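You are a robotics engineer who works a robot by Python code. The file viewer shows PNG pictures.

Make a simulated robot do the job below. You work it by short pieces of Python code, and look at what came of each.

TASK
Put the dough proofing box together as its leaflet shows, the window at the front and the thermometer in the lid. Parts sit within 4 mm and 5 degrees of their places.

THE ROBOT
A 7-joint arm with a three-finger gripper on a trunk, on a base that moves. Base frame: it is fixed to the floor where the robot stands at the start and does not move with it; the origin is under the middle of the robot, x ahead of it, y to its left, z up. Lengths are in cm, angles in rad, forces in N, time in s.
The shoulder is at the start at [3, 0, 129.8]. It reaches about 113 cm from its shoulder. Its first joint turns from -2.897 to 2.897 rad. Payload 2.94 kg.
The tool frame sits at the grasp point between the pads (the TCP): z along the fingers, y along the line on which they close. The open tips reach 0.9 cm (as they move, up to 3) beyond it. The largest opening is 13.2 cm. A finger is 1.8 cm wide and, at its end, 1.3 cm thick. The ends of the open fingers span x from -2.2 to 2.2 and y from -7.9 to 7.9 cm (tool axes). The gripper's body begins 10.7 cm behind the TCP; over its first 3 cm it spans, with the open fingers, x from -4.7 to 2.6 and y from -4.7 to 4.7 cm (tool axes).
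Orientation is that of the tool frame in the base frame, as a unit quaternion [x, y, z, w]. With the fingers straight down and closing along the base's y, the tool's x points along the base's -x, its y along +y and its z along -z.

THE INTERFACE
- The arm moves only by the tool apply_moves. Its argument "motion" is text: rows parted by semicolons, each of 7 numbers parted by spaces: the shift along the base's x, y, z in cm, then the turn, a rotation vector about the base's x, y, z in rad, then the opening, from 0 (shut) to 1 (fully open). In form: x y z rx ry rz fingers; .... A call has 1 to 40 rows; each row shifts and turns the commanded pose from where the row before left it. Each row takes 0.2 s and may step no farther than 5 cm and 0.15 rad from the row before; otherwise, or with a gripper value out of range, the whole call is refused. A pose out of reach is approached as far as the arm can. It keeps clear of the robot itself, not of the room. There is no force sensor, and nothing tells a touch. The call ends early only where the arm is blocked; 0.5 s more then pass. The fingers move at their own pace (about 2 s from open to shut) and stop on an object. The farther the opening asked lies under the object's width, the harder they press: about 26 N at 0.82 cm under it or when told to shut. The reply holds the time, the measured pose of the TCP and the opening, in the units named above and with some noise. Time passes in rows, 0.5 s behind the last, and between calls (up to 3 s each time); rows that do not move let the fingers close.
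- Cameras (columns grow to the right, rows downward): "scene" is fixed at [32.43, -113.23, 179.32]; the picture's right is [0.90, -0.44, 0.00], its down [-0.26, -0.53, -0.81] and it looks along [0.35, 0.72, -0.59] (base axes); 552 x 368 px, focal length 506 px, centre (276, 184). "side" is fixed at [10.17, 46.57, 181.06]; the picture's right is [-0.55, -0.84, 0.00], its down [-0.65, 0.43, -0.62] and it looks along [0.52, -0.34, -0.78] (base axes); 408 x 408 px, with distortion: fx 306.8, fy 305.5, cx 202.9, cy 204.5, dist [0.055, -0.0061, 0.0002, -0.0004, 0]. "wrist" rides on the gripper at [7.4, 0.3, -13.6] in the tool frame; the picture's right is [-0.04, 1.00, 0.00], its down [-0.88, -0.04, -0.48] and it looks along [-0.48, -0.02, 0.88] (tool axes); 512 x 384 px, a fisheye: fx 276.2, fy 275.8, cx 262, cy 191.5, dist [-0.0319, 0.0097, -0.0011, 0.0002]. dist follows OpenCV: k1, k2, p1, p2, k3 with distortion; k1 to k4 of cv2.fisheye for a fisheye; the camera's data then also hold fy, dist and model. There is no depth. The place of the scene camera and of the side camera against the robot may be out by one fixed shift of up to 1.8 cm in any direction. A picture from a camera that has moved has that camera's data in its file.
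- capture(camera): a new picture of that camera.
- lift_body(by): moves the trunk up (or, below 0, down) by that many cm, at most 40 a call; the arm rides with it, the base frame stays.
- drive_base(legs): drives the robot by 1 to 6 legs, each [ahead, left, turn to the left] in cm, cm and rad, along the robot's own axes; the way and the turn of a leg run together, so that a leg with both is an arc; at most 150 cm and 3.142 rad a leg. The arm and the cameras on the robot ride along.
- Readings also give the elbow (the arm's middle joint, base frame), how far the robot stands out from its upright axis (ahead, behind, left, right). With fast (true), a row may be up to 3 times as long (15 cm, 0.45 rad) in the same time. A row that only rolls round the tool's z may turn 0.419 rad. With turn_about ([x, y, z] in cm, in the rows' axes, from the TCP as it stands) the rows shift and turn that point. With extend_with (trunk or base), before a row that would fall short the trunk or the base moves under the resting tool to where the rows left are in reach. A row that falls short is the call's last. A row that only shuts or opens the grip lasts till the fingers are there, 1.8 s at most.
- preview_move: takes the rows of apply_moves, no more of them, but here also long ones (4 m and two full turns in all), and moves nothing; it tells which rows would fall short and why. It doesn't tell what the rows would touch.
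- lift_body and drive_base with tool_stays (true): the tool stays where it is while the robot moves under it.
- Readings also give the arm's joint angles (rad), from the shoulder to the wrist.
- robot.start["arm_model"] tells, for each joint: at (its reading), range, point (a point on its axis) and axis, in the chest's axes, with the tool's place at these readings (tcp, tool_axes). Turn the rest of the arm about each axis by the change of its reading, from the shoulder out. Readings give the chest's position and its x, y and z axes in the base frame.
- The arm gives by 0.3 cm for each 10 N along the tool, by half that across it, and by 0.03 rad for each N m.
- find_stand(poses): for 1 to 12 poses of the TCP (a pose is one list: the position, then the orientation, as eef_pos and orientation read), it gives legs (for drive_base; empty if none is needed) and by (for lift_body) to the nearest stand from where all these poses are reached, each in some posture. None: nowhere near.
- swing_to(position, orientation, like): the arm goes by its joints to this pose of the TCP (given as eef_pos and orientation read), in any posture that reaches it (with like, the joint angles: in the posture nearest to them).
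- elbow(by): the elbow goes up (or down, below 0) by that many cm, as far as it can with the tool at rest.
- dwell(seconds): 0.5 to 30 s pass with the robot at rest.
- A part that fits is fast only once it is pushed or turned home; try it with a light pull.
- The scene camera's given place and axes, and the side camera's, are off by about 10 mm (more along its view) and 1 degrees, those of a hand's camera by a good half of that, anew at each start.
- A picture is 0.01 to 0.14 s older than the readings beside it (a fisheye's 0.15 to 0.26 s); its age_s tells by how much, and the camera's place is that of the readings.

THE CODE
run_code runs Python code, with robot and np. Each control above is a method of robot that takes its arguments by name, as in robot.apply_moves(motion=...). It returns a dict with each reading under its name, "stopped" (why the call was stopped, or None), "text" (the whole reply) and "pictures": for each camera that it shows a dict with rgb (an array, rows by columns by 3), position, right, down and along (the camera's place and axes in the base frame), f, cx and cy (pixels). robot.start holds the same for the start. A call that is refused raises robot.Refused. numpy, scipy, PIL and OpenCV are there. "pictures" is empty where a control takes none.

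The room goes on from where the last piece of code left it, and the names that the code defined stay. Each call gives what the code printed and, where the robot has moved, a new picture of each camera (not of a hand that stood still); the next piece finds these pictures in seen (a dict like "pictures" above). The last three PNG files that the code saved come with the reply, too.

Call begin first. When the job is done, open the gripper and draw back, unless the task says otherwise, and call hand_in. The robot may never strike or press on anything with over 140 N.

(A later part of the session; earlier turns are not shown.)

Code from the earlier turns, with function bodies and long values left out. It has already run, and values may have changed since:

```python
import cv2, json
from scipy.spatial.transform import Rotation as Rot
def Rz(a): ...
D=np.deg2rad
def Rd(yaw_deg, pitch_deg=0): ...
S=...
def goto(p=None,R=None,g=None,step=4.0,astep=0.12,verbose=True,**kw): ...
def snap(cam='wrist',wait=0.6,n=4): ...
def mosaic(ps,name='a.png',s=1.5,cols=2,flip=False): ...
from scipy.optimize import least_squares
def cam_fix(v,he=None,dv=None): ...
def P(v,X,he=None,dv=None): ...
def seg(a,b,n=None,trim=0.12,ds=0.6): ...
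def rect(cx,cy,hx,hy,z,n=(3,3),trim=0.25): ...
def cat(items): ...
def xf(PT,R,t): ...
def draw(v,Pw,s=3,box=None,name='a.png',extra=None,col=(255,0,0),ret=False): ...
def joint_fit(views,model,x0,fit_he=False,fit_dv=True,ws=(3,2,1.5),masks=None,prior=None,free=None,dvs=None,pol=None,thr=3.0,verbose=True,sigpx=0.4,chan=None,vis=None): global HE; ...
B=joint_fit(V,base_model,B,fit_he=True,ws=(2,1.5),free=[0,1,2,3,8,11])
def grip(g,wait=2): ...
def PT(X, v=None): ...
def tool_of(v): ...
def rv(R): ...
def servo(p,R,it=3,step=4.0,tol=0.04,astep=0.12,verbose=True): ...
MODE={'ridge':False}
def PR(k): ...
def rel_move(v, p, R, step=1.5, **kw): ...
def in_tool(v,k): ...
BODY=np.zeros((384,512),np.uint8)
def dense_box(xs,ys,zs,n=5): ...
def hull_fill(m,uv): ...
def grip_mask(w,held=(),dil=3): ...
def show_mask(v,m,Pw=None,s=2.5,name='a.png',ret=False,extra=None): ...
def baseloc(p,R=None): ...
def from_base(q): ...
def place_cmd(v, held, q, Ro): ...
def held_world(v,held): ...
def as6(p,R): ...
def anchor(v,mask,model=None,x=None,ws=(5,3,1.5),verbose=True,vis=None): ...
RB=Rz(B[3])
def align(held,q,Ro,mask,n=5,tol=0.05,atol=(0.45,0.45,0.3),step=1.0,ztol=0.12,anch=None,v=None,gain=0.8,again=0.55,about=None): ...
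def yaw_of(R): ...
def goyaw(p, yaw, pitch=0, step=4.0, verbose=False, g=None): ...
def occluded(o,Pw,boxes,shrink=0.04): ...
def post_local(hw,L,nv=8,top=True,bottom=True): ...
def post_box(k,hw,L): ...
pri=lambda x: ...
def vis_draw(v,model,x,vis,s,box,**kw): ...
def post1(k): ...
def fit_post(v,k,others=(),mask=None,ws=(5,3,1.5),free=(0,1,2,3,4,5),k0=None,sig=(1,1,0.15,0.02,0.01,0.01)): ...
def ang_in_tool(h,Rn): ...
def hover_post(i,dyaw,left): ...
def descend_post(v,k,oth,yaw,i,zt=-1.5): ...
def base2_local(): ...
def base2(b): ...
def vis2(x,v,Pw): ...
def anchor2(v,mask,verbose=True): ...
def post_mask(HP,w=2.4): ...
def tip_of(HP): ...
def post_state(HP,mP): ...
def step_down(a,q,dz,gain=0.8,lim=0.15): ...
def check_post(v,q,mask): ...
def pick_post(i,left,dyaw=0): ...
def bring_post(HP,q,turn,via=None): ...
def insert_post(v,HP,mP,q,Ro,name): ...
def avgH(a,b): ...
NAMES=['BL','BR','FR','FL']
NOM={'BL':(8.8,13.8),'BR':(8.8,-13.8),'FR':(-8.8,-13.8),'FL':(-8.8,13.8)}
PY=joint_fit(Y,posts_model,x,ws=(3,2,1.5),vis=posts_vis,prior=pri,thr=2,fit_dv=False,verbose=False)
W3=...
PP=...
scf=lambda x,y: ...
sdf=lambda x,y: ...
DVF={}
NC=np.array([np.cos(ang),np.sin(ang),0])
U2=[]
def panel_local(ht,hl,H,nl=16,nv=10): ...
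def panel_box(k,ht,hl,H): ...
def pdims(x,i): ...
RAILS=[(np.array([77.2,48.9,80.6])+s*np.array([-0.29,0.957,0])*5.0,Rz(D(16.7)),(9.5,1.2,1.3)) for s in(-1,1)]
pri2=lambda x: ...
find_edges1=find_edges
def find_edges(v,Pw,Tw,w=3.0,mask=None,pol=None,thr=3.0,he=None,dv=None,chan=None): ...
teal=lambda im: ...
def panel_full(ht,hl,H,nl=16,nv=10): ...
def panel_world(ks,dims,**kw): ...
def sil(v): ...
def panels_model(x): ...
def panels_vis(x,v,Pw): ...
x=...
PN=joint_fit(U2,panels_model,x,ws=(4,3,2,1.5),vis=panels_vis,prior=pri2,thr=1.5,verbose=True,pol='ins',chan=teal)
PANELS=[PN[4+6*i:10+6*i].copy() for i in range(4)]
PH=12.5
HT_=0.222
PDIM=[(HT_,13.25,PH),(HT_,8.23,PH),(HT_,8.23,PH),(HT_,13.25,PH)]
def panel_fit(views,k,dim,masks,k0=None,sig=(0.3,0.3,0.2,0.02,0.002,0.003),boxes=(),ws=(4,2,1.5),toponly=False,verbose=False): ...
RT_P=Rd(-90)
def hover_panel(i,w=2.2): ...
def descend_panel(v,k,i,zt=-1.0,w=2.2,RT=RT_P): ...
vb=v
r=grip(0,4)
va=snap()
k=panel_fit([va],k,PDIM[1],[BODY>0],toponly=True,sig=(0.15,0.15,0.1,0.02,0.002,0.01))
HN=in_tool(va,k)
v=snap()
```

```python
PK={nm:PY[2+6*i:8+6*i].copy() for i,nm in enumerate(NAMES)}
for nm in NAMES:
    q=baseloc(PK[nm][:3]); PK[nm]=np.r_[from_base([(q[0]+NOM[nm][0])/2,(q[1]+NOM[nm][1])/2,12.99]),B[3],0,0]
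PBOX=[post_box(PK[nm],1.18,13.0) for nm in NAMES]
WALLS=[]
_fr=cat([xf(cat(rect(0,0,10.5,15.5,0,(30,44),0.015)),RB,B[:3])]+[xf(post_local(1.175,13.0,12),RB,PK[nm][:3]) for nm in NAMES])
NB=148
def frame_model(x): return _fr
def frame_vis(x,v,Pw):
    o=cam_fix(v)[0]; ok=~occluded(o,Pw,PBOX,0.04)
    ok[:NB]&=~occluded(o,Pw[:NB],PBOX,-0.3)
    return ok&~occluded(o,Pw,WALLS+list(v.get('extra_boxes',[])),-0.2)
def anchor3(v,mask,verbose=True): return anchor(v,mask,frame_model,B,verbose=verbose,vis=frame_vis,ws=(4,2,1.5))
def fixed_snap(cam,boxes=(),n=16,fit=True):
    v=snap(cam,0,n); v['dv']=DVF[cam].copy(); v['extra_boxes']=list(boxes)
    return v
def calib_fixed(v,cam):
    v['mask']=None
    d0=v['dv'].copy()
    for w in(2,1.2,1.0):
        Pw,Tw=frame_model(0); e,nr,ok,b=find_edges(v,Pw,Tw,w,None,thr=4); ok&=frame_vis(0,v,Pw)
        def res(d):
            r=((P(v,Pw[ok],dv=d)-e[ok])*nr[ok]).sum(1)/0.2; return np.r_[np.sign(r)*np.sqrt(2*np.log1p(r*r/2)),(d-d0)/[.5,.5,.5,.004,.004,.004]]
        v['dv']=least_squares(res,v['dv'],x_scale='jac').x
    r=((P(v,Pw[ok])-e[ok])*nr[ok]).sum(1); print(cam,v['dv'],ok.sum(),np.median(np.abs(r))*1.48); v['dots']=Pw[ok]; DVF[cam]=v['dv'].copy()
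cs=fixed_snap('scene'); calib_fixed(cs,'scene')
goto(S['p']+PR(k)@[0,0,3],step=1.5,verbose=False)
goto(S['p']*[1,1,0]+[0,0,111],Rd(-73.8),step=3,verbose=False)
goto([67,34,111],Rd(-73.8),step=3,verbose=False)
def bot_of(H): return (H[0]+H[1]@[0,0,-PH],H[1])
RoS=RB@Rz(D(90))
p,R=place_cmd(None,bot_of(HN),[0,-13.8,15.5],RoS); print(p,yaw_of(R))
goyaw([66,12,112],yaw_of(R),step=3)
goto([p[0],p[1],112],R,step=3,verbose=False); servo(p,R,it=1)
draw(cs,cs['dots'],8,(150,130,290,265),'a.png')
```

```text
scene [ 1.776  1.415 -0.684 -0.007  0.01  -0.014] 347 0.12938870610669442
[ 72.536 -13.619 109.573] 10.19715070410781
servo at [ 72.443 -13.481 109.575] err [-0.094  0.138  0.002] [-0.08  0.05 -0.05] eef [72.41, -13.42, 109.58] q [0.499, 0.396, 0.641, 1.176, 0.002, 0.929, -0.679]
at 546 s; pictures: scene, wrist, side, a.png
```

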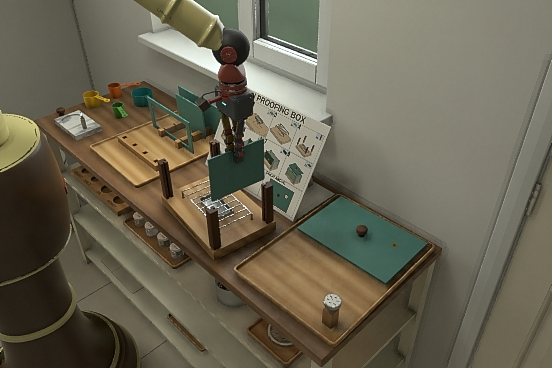

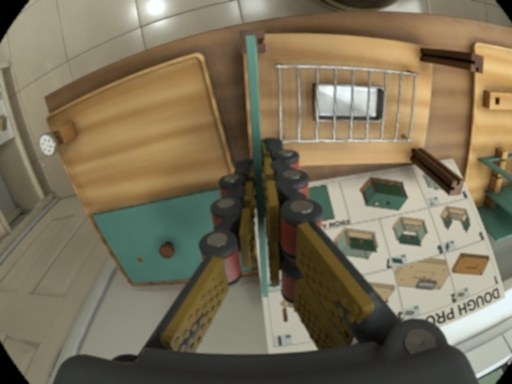

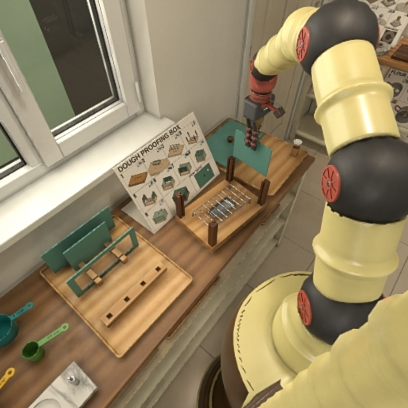

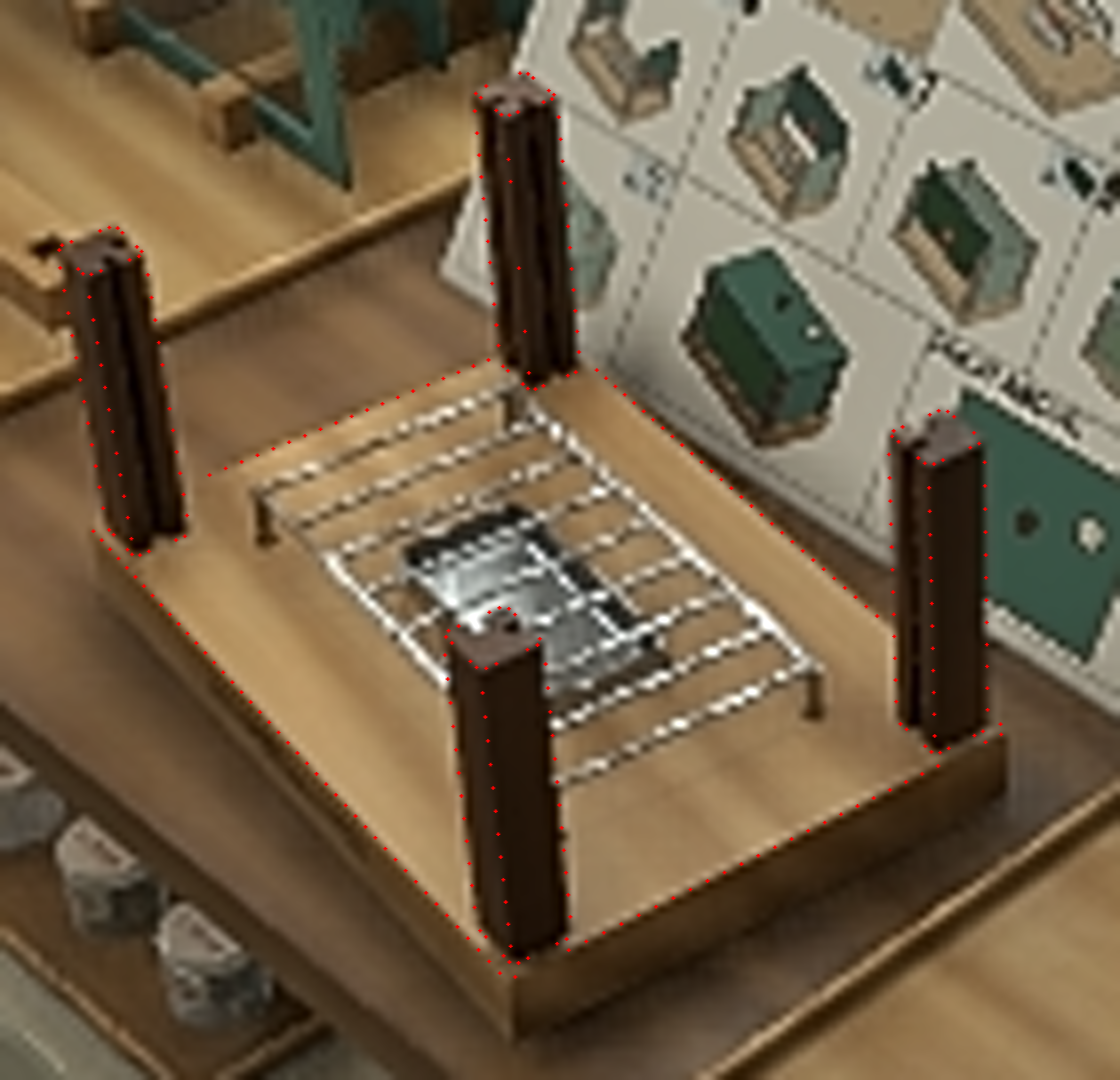

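```python
CLK={'scene':(np.array([W3[k] for k in PP]),np.array([scf(*PP[k][0]) for k in PP])),'side':(np.array([W3[k] for k in PP]),np.array([sdf(*PP[k][1]) for k in PP]))}
def calib_fixed(v,cam,verbose=True):
    d0=v['dv'].copy(); X,uv=CLK[cam]
    for w in(2,1.2,1.0):
        Pw,Tw=frame_model(0); e,nr,ok,b=find_edges(v,Pw,Tw,w,None,thr=4); ok&=frame_vis(0,v,Pw)
        def res(d):
            r=np.r_[((P(v,Pw[ok],dv=d)-e[ok])*nr[ok]).sum(1)/0.25,(P(v,X,dv=d)-uv).ravel()/0.35]; return np.r_[np.sign(r)*np.sqrt(2*np.log1p(r*r/2)),d/[2,2,2,.03,.03,.03]]
        v['dv']=least_squares(res,v['dv'],x_scale='jac').x
    r=((P(v,Pw[ok])-e[ok])*nr[ok]).sum(1)
    if verbose: print(cam,v['dv'],ok.sum(),np.median(np.abs(r))*1.48,np.std(P(v,X)-uv))
    v['dots']=Pw[ok]; DVF[cam]=v['dv'].copy()
calib_fixed(cs,'scene')
def panel_pts_tool(H,dim): return dense_box((-dim[0],dim[0]),(-dim[1],dim[1]),(-dim[2],0),9)@H[1].T+H[0]
def panel_mask(H,dim):
    m=np.zeros((384,512),np.uint8)
    for y0 in np.linspace(-dim[1],dim[1],13)[:-1]:
        hull_fill(m,PT(dense_box((-dim[0]-.1,dim[0]+.1),(y0,y0+dim[1]/6),(-dim[2],0),3)@H[1].T+H[0]))
    return grip_mask(0.4)|(cv2.dilate(m,np.ones((7,7),np.uint8))>0)
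def grip_boxes(v):
    p,R=tool_of(v); return [(p+R@[0,0,-3.5],R,(2.3,2.4,6.4)),(p+R@[0,0,-16],R,(5,5,7)),(p+R@[7.5,0,-14.5],R,(2.5,2.5,2.5))]
mN=panel_mask(HN,PDIM[1])
v=snap(); anchor3(v,mN)
k=as6(*held_world(v,HN)); gb=grip_boxes(v)+[panel_box(k,*PDIM[1])]
a=fixed_snap('scene',gb); b=fixed_snap('side',gb); calib_fixed(b,'side')
def panel_fit7(views,k,dim,masks,boxes,k0=None,sig=(0.3,0.3,0.2,0.02,0.02,0.02),Hsig=0.4,ws=(2,1.5,1.2),verbose=False,grow=0.0):
    x0=np.r_[k if k0 is None else k0,dim[2]]; sig=np.r_[sig,Hsig]
    model=lambda x:panel_world([x[:6]],[(dim[0],dim[1],x[6])],nl=30,nv=20)
    def vis(x,v,Pw):
        o=cam_fix(v)[0]; ok=sil(v)&~occluded(o,Pw,[panel_box(x[:6],dim[0],dim[1],x[6])],0.02)
        if v.get('model')=='fisheye': return ok&MODE['pw'][5]
        Pw_,Tw,I,N1,N2,top=MODE['pw']; ok&=((o-Pw)*N1).sum(1)*((o-Pw)*N2).sum(1)<0
        return ok&~occluded(o,Pw,list(boxes),-0.3)
    x=joint_fit(views,model,np.r_[k,dim[2]],fit_dv=False,ws=ws,vis=vis,masks=masks,prior=lambda x:(x-x0)/sig,thr=3,verbose=verbose,pol='ins',chan=teal)
    for v,m in zip(views,masks):
        Pw,Tw=model(x); mm=vis(x,v,Pw); e,nr,ok,b=find_edges(v,Pw,Tw,1.2,m,'ins',3,chan=teal); ok&=mm
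        v['dots']=Pw[ok]; v['q']=(int(ok.sum()),round(float(np.median(np.abs(((P(v,Pw)-e)*nr).sum(1)[ok]))*1.48),2) if ok.any() else None)
    return x
def rep_panel(v,x,tag=''):
    k=x[:6]; h=in_tool(v,k); R=PR(k); bot=k[:3]+R@[0,0,-x[6]]
    print(tag,'H',x[6].round(2),'top in tool',h[0].round(3),'ang',ang_in_tool(h,RT_P.T).round(2),'bottom in tool',(h[0]+h[1]@[0,0,-x[6]]).round(3),'bottom base',baseloc(bot).round(3))
    return h
for tag,vs,ms in(('all',[v,a,b],[BODY>0,None,None]),('scene',[v,a],[BODY>0,None]),('side',[v,b],[BODY>0,None])):
    x=panel_fit7(vs,k,PDIM[1],ms,grip_boxes(v)+PBOX); rep_panel(v,x,tag); print([u['q'] for u in vs])
x=panel_fit7([v,a,b],k,PDIM[1],[BODY>0,None,None],grip_boxes(v)+PBOX)
mosaic([draw(a,a['dots'],9,(195,125,285,225),ret=True),draw(b,b['dots'],9,(205,105,295,205),ret=True)],s=1)
show_mask(v,mN,frame_model(0)[0][frame_vis(0,v,frame_model(0)[0])],3,'b.png')
```

```text
scene [ 1.862  1.429 -0.623 -0.008  0.01  -0.014] 345 0.1367661259598519 0.6402623485882173
anchor dv [0.03 0.02 0.01] [-0.02  0.02 -0.03] n 277 mad 0.28
side [ 2.252  0.448 -0.609  0.003  0.012 -0.   ] 312 0.15457091233922968 0.4685497079696786
all H 12.39 top in tool [-0.048  0.087 -0.982] ang [-0.69  1.07 -0.08] bottom in tool [ 0.184  0.235 11.401] bottom base [ -0.284 -13.45   15.687]
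[(50, 0.4), (65, 0.52), (86, 0.3)]
scene H 13.01 top in tool [-0.041  0.09  -0.982] ang [-3.61  0.93 -0.12] bottom in tool [ 0.172  0.909 12.002] bottom base [ -0.274 -12.775  15.087]
[(50, 0.41), (76, 0.37)]
side H 12.06 top in tool [-0.053  0.082 -0.941] ang [-1.81  0.86 -0.05] bottom in tool [ 0.129  0.463 11.108] bottom base [ -0.228 -13.222  15.98 ]
[(51, 0.38), (86, 0.37)]
at 546 s; pictures: scene, wrist, side, a.png, b.png
```

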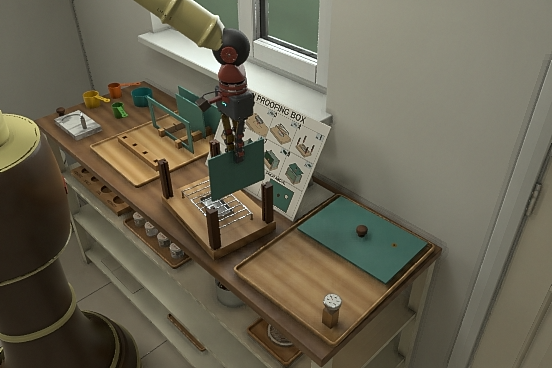

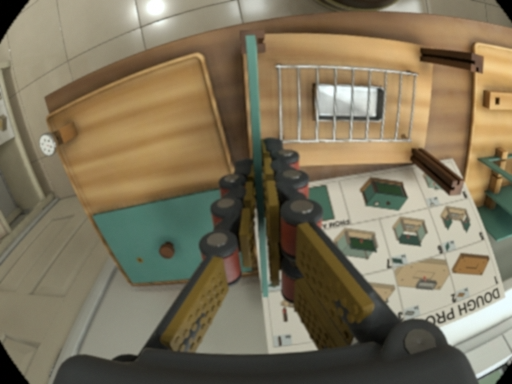

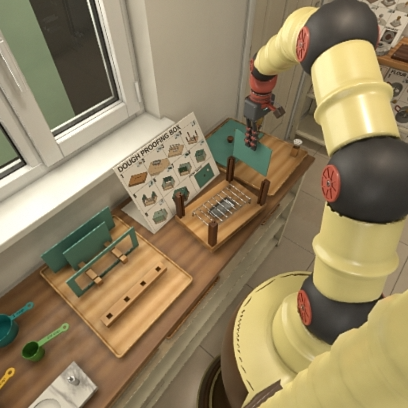

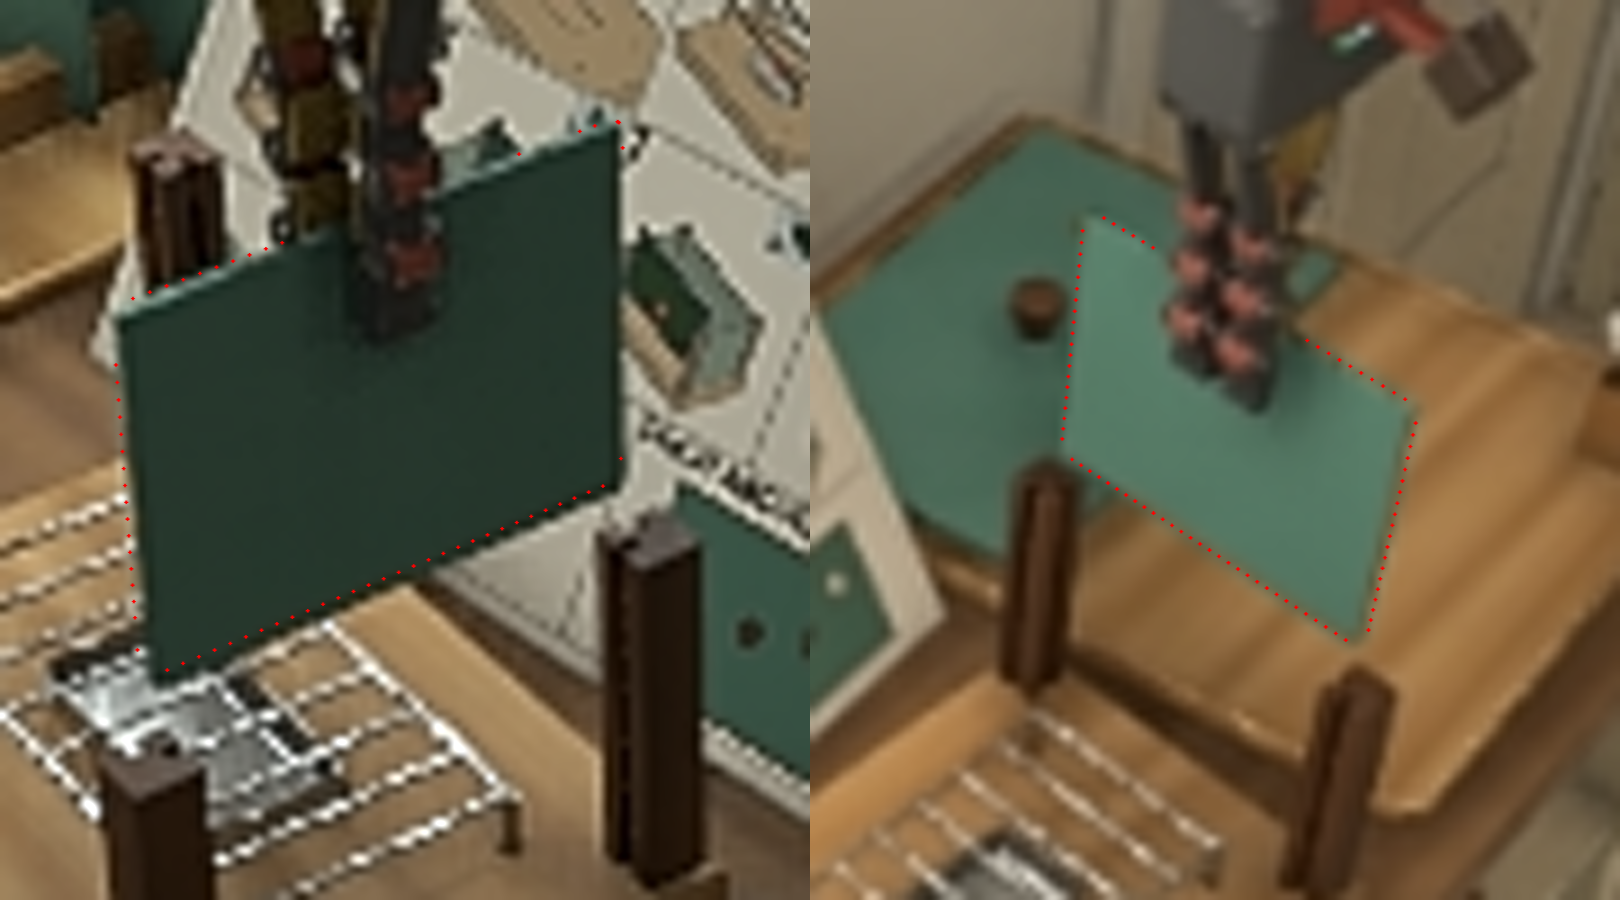

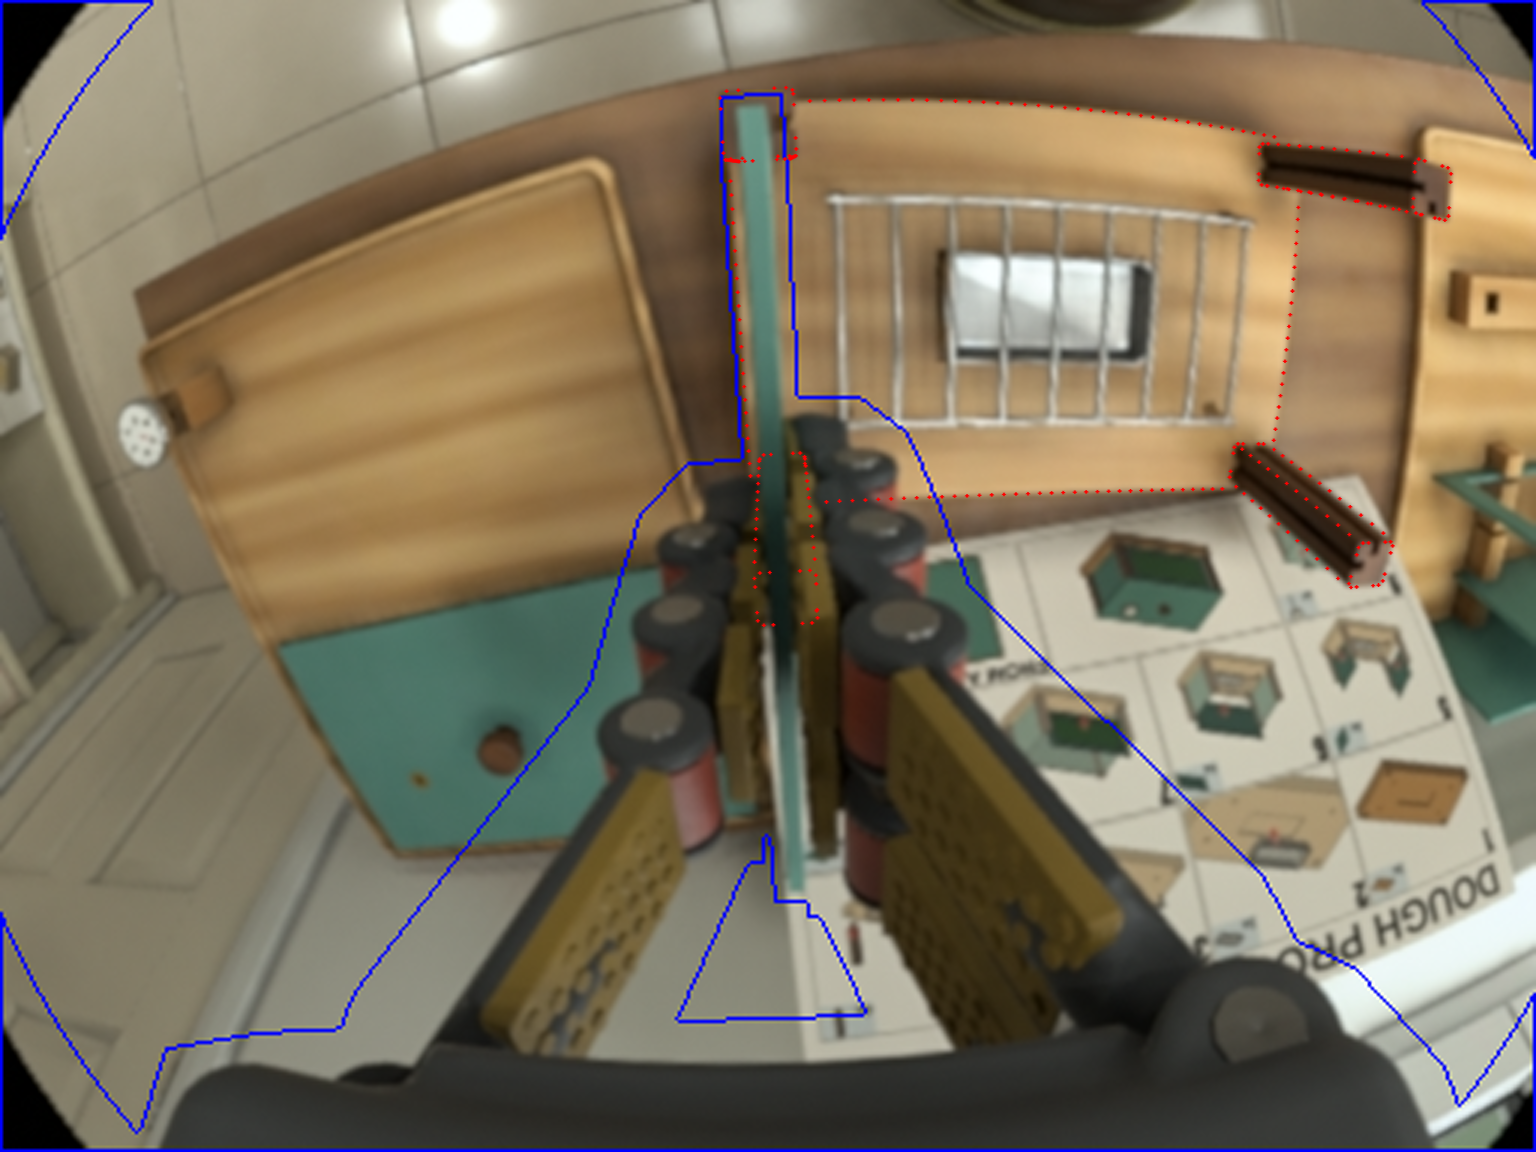

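```python
luma=lambda im:im[...,0]*0.299+im[...,1]*0.587+im[...,2]*0.114
def top_fit_luma(v,k,dim,mask=None):
    return k
def profile(v,H,dim,ys):
    out=[]
    for y in ys:
        X=np.array([[s,y+dy,0] for dy in np.linspace(-.4,.4,9) for s in np.linspace(-.7,.7,57)])@H[1].T+H[0]
        uv=PT(X).astype(np.float32).reshape(9,57,2)
        out.append(cv2.remap(v['img'],uv[...,0],uv[...,1],cv2.INTER_CUBIC).mean(0))
    return np.array(out)
import matplotlib
```

```text
Traceback (most recent call last):
  File "code67", line 12, in <module>
    import matplotlib
ModuleNotFoundError: No module named 'matplotlib'
at 546 s; pictures: none, as the robot has not moved
```

```python
luma=lambda im:im[...,0]*0.299+im[...,1]*0.587+im[...,2]*0.114
def strip(v,H,y0=8.6,y1=-8.6,s=60,sy=30):
    a=np.arange(-1.2,1.2,1/s/2); b=np.arange(y0,y1,-1/sy)
    Bb,A=np.meshgrid(b,a,indexing='ij'); X=np.c_[A.ravel(),Bb.ravel(),0*A.ravel()]@H[1].T+H[0]
    uv=PT(X).astype(np.float32).reshape(*A.shape,2)
    im=np.clip(cv2.remap(v['img'],uv[...,0],uv[...,1],cv2.INTER_CUBIC),0,255).astype(np.uint8)
    for xx_ in(-.2,.2):
        X_=int(round((xx_+1.2)*s*2)); im[::12,X_]=[255,0,0]
    return im
H0=(np.array([0,0,-0.92]),RT_P.T)
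mosaic([strip(u,H0,sy=60) for u in(vb,va,v)],'a.png',1,3)
def scene_fit(a,k,dim,boxes,k0,sig,ws=(2,1.2,1.0),verbose=False):
    x0=np.r_[k0,dim[2],0.0]; sig=np.array(sig)
    model=lambda x:panel_world([x[:6]],[(dim[0]+x[7],dim[1]+x[7],x[6])],nl=40,nv=30)
    def vis(x,v,Pw):
        o=cam_fix(v)[0]; Pw_,Tw,I,N1,N2,top=MODE['pw']
        return (((o-Pw)*N1).sum(1)*((o-Pw)*N2).sum(1)<0)&~occluded(o,Pw,list(boxes),-0.3)&~top
    x=joint_fit([a],model,np.r_[k,dim[2],0],fit_dv=False,ws=ws,vis=vis,masks=[None],prior=lambda x:(x-x0)/sig,thr=8,verbose=verbose,chan=luma,sigpx=0.3)
    Pw,Tw=model(x); a['dots']=Pw[vis(x,a,Pw)]
    return x
k=as6(*held_world(v,HN))
x=scene_fit(a,k,(0.2,8.2,12.5),grip_boxes(v)+PBOX,k,[0.03,0.03,0.05,0.002,0.03,0.003,0.4,0.05],verbose=True); rep_panel(v,x)
draw(a,a['dots'],12,(195,125,285,225),'b.png')
```

```text
fit [ 72.495 -13.446 110.493   1.745  -0.013   0.003  12.895  -0.036] 
 sd [0.02  0.029 0.05  0.002 0.006 0.002 0.088 0.01 ] 
 n,rms [(99, 0.09)]
 H 12.89 top in tool [-0.018  0.041 -0.913] ang [-0.72 -0.03  0.12] bottom in tool [-0.025  0.202 11.981] bottom base [ -0.077 -13.481  15.107]
at 546 s; pictures: a.png, b.png
```

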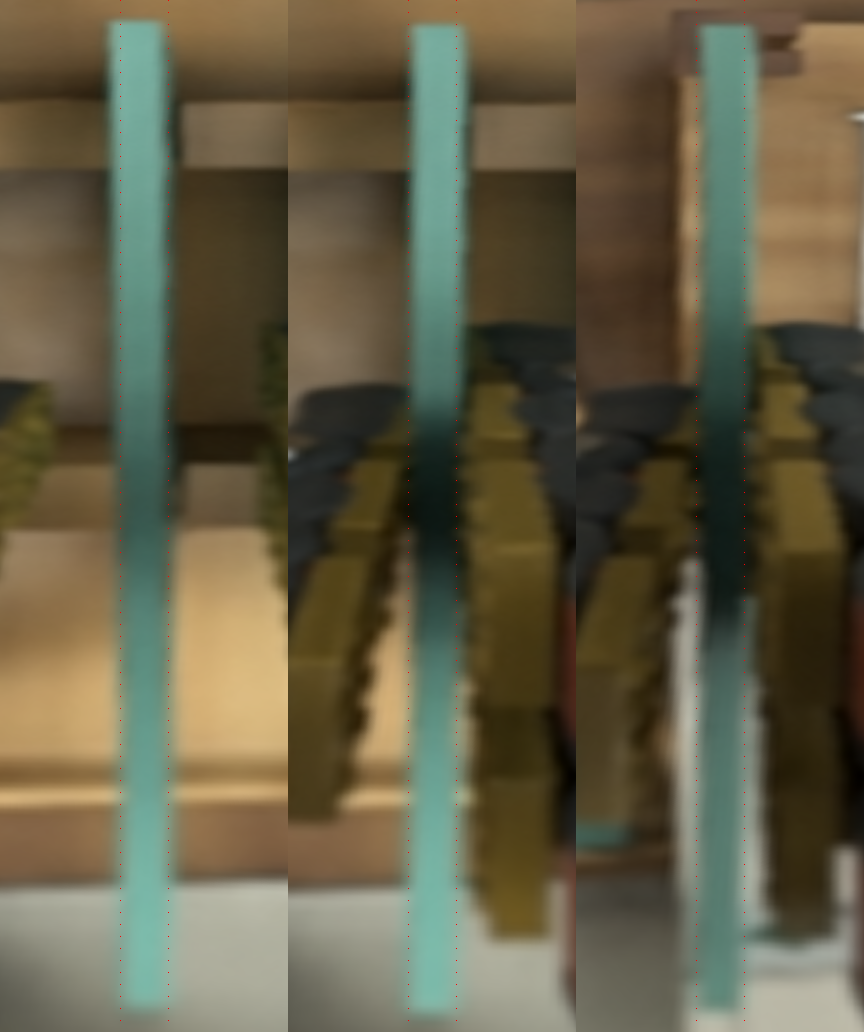

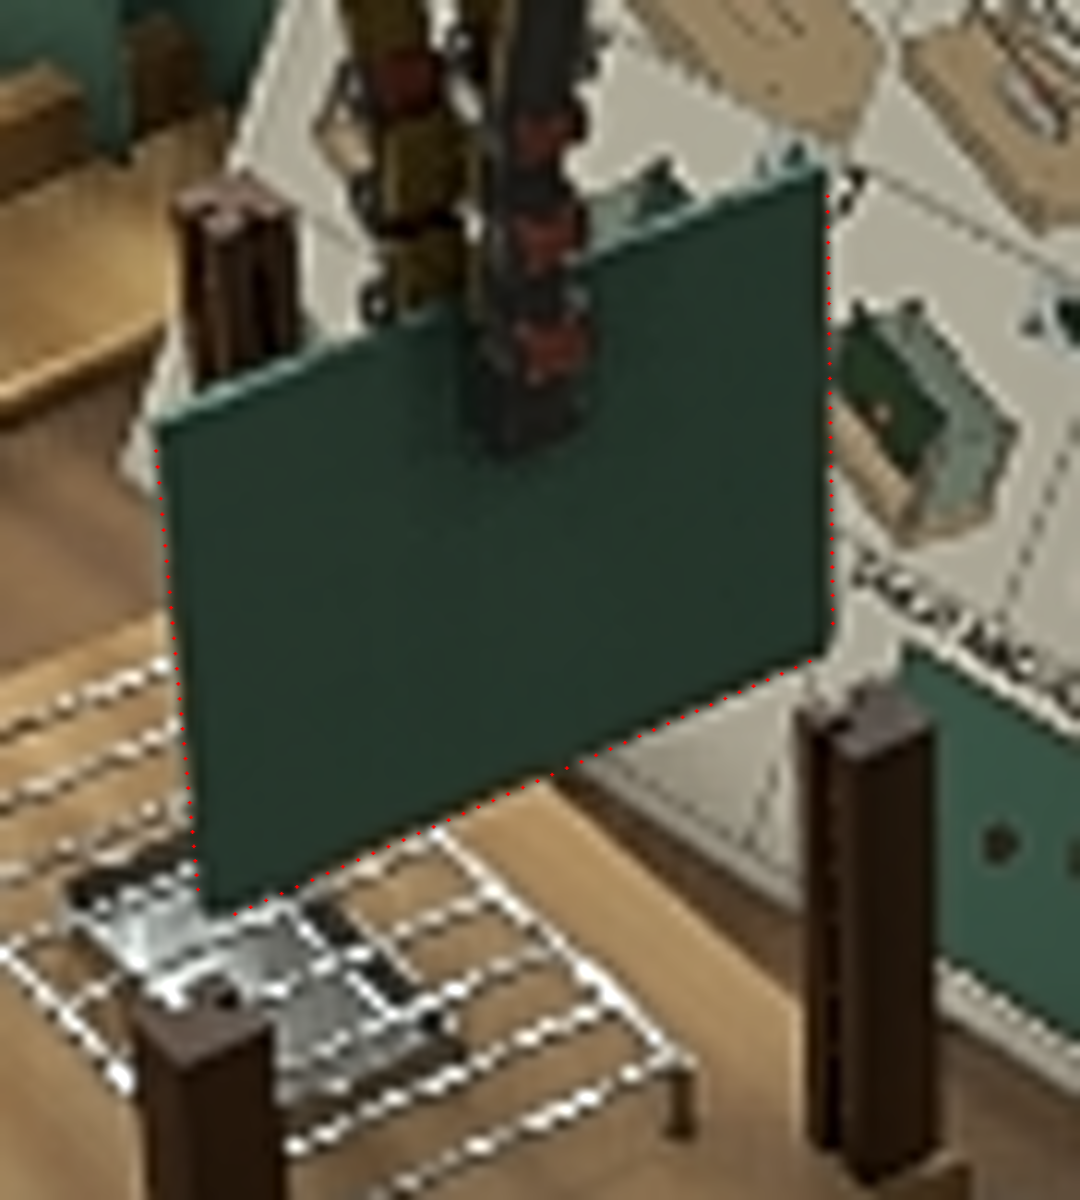

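```python
PH=12.9; PDIM=[(HT_,13.25,PH),(HT_,8.23,PH),(HT_,8.23,PH),(HT_,13.25,PH)]
def mkH(top,by,yaw_deg=0.0,pitch_deg=0.0):
    # held pose from top centre (tool), y of the bottom edge (tool), small yaw about tool z and pitch about tool y
    roll=-(by-top[1])/PH
    return (np.array(top,float),Rot.from_rotvec([roll,D(pitch_deg),D(yaw_deg)]).as_matrix()@RT_P.T)
HN=mkH([-0.03,0.035,-0.92],0.03,0.13,-0.08); print(bot_of(HN)[0])
mN=panel_mask(HN,PDIM[1])
v=align(bot_of(HN),[0,-13.8,13.5],RoS,mN,n=6,tol=0.04,atol=(0.45,0.45,0.2),anch=anchor3)
k=as6(*held_world(v,HN)); a=fixed_snap('scene',grip_boxes(v)+[panel_box(k,*PDIM[1])]); calib_fixed(a,'scene')
x=scene_fit(a,k,(0.2,8.2,12.9),grip_boxes(v)+PBOX,k,[0.03,0.03,0.05,0.002,0.03,0.002,0.4,0.05],verbose=True); rep_panel(v,x)
draw(a,None,12,(195,135,285,235),'b.png'); draw(v,None,10,(225,15,285,85),'a.png')
```

```text
[-0.048  0.03  11.98 ]
 align 0 err [-0.066  0.144  1.607] [ 0.03  0.09 -0.1 ] dv [0.01 0.02 0.02]
 align 1 err [ 0.005 -0.07   0.039] [ 0.03  0.17 -0.07] dv [0.13 0.08 0.01]
 align 2 err [0.072 0.017 0.004] [ 0.07  0.14 -0.07] dv [ 0.03  0.03 -0.07]
 align 3 err [0.069 0.    0.014] [ 0.07  0.13 -0.07] dv [ 0.04  0.01 -0.07]
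 align 4 err [0.074 0.009 0.015] [ 0.06  0.14 -0.07] dv [ 0.05  0.02 -0.07]
 align 5 err [0.068 0.006 0.014] [ 0.07  0.13 -0.08] dv [ 0.03  0.02 -0.07]
 align 6 err [ 0.053 -0.089 -0.01 ] [ 0.04  0.16 -0.05] dv [0.03 0.06 0.03]
scene [ 1.854  1.383 -0.701 -0.007  0.01  -0.013] 294 0.12323997197893778 0.6391824201400764
fit [ 72.639 -13.652 108.882   1.746  -0.021   0.003  13.017  -0.029] 
 sd [0.02  0.029 0.05  0.002 0.006 0.002 0.085 0.01 ] 
 n,rms [(94, 0.1)]
 H 13.02 top in tool [-0.003  0.052 -0.919] ang [-1.14 -0.07  0.11] bottom in tool [-0.02   0.311 12.095] bottom base [  0.024 -13.608  13.375]
at 554 s; pictures: scene, wrist, side, b.png, a.png
```

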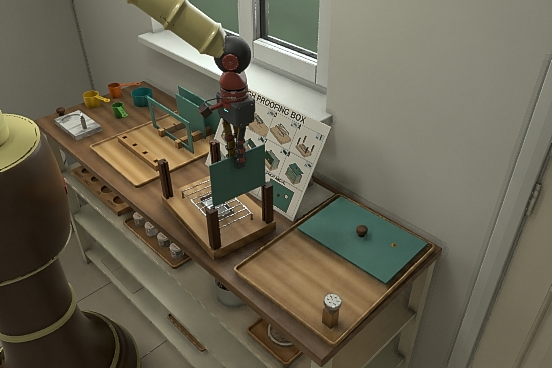

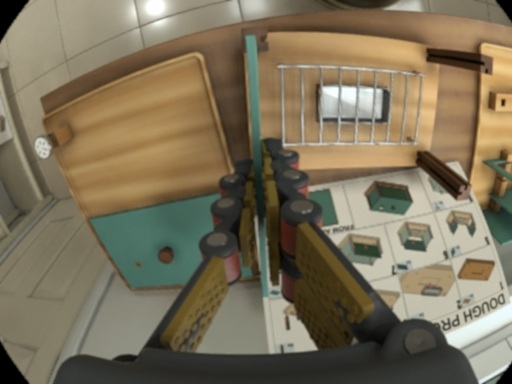

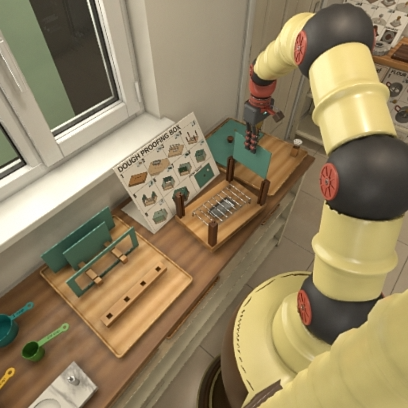

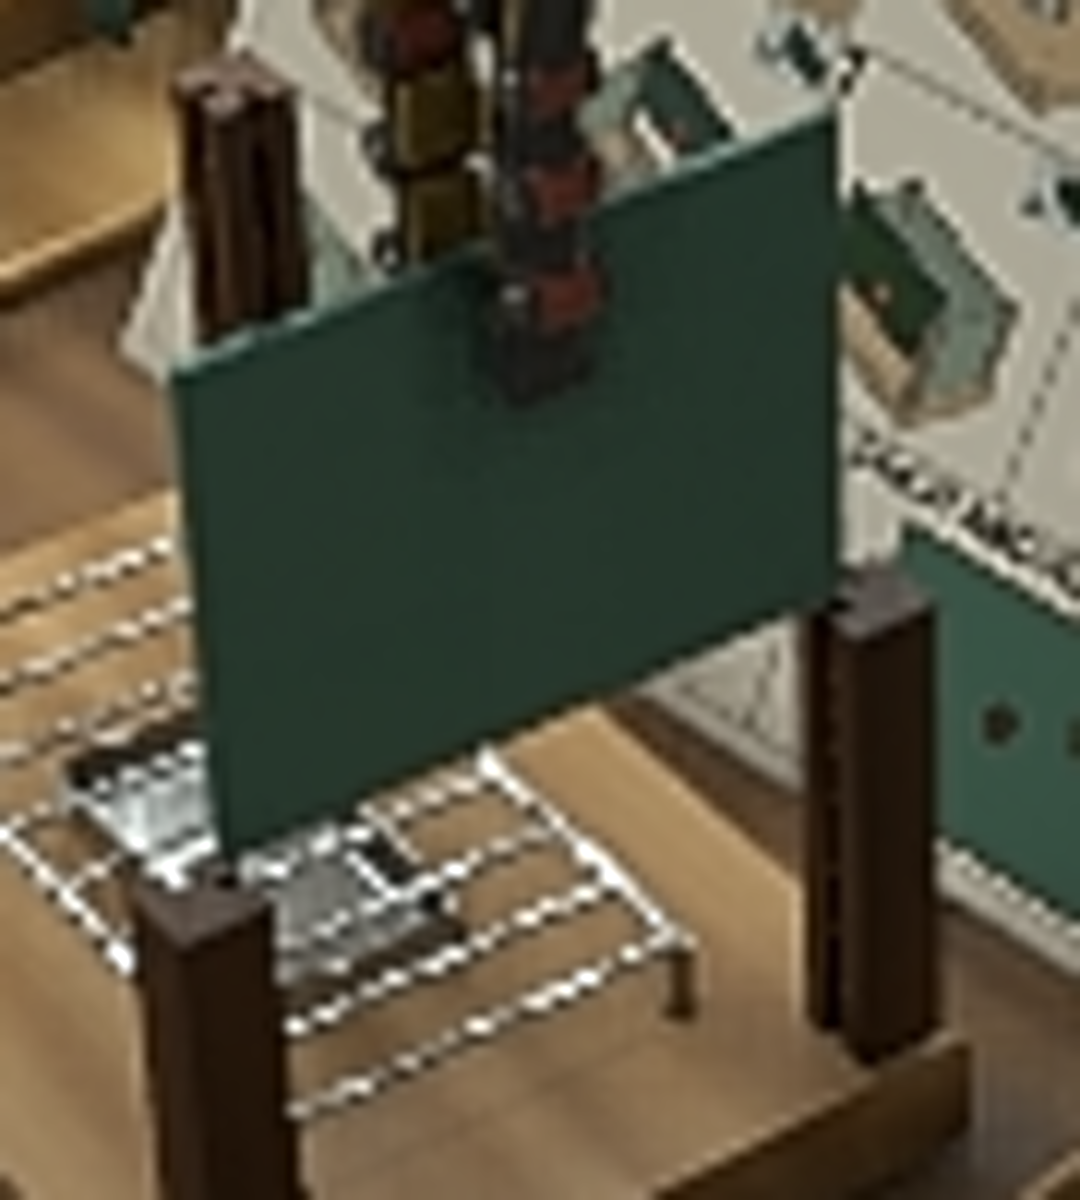

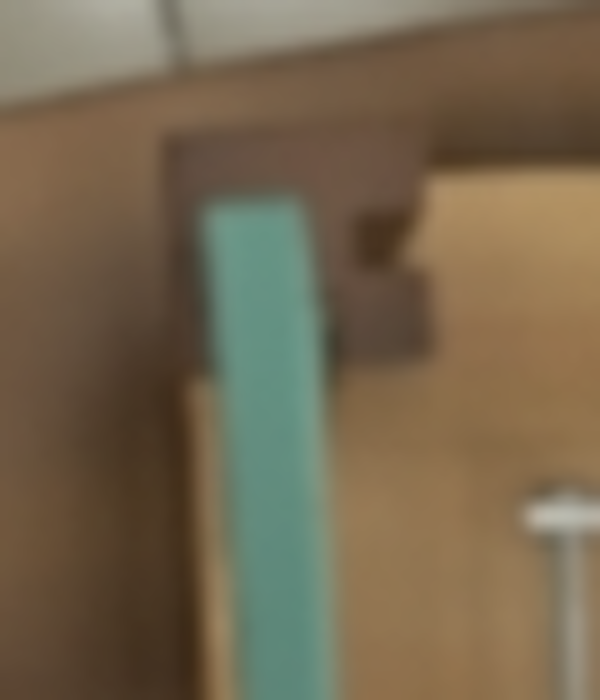

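```python
HN=mkH([-0.03,0.035,-0.92],0.09,0.13,-0.08)
def panel_state(HN,mN,dim,Ro,show=True):
    v=snap(); anchor3(v,mN,verbose=False); k=as6(*held_world(v,HN))
    k2=panel_fit([v],k,dim,[BODY>0],toponly=True,sig=(0.2,0.2,0.2,0.02,0.002,0.003),ws=(3,1.5)); h=in_tool(v,k2)
    p,R=held_world(v,bot_of(HN)); q=baseloc(p); ang=np.rad2deg(RB.T@rv(R@Ro.T))
    if show: print(' bottom',q.round(2),ang.round(2),'| top in tool',h[0].round(2),'yaw',ang_in_tool(h,RT_P.T)[2].round(2),'cmd z',round(S['p'][2],2),'eef z',v['read']['eef_pos'][2],'dv',v['dv'][:3].round(2))
    return v,q,ang,h
v,q,ang,h=panel_state(HN,mN,PDIM[1],RoS); ims=[v]
for dz in(-0.25,-0.25,-0.25):
    e=np.clip((np.array([0,-13.8])-q[:2])*0.6,-.1,.1)
    goto(S['p']+RB@[e[0],e[1],dz],step=0.15,verbose=False); v,q,ang,h=panel_state(HN,mN,PDIM[1],RoS); ims.append(v)
mosaic([u['rgb'][20:75,235:280] for u in ims],'a.png',9,4)
```

```text
bottom [  0.05 -13.82  13.49] [ 0.31  0.16 -0.06] | top in tool [-0.03  0.03 -0.8 ] yaw 0.4 cmd z 108.08 eef z 107.98 dv [0.01 0.07 0.04]
 bottom [  0.02 -13.68  13.15] [ 0.32  0.13 -0.09] | top in tool [-0.03  0.08 -0.84] yaw -0.1 cmd z 107.83 eef z 107.65 dv [ 0.06  0.12 -0.03]
 bottom [ -0.01 -13.78  12.93] [ 0.3   0.16 -0.08] | top in tool [-0.03  0.04 -0.79] yaw 0.3 cmd z 107.58 eef z 107.5 dv [ 0.02 -0.02 -0.08]
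 bottom [ -0.01 -13.78  12.67] [ 0.32  0.12 -0.08] | top in tool [-0.02  0.02 -0.82] yaw 0.49 cmd z 107.33 eef z 107.23 dv [0.09 0.12 0.1 ]
at 559 s; pictures: scene, wrist, side, a.png
```

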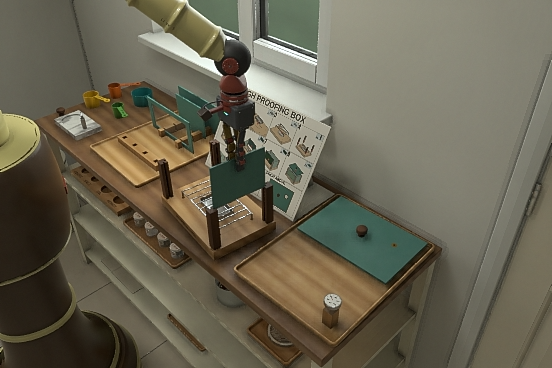

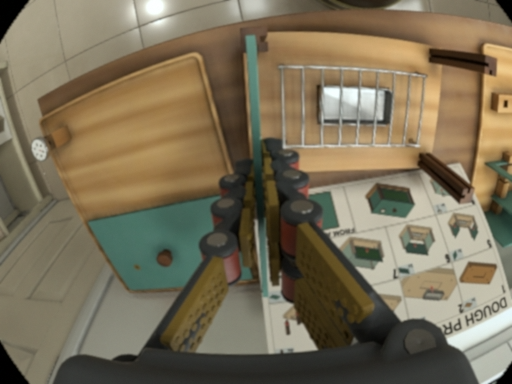

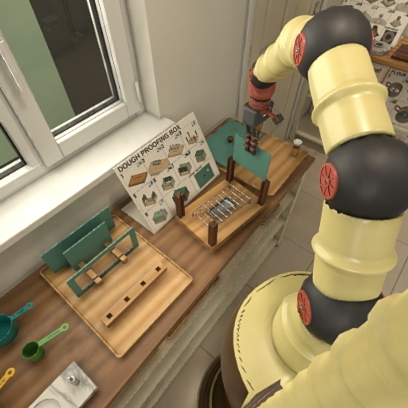

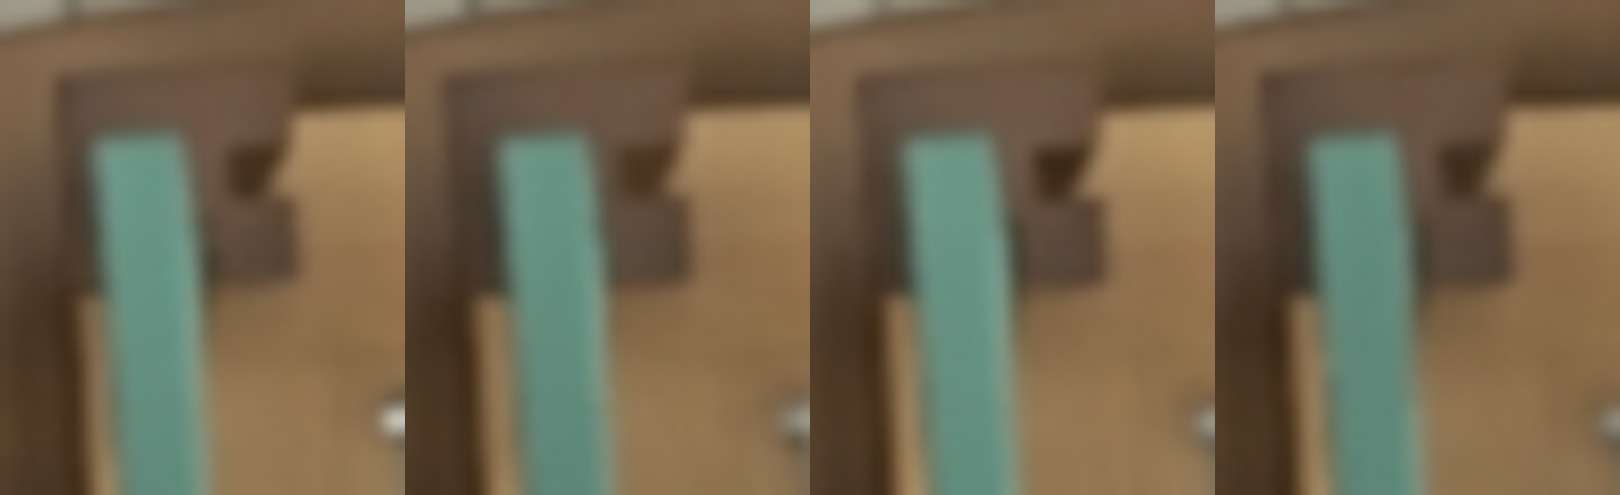

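```python
off0=S['p'][2]-q[2]; ims=[]
for dz in(-0.25,-0.25,-0.25,-0.3):
    e=np.clip((np.array([0,-13.8])-q[:2])*0.5,-.1,.1)
    goto(S['p']+RB@[e[0],e[1],dz],step=0.15,verbose=False); v,q,ang,h=panel_state(HN,mN,PDIM[1],RoS); ims.append(v)
    lag=off0-(S['p'][2]-q[2]); print('   lag',lag.round(2))
    if lag>0.3: break
mosaic([u['rgb'][20:75,235:280] for u in ims],'a.png',9,4)
a=fixed_snap('scene'); draw(a,None,10,(195,135,285,235),'b.png')
```

```text
bottom [  0.01 -13.71  12.46] [0.27 0.3  0.05] | top in tool [-0.02  0.07 -0.8 ] yaw -0.02 cmd z 107.08 eef z 107.01 dv [0.2  0.22 0.03]
   lag 0.03
 bottom [  0.04 -13.82  12.31] [0.3  0.27 0.04] | top in tool [-0.04  0.01 -0.99] yaw 0.67 cmd z 106.83 eef z 106.68 dv [ 0.13 -0.07  0.12]
   lag 0.14
 bottom [  0.   -13.81  12.07] [0.25 0.34 0.08] | top in tool [-0.03  0.01 -0.81] yaw 0.66 cmd z 106.58 eef z 106.62 dv [ 0.32  0.11 -0.  ]
   lag 0.15
 bottom [  0.01 -13.79  11.73] [0.26 0.34 0.1 ] | top in tool [-0.03  0.02 -0.82] yaw 0.54 cmd z 106.28 eef z 106.15 dv [0.17 0.08 0.  ]
   lag 0.11
at 564 s; pictures: scene, wrist, side, a.png, b.png
```

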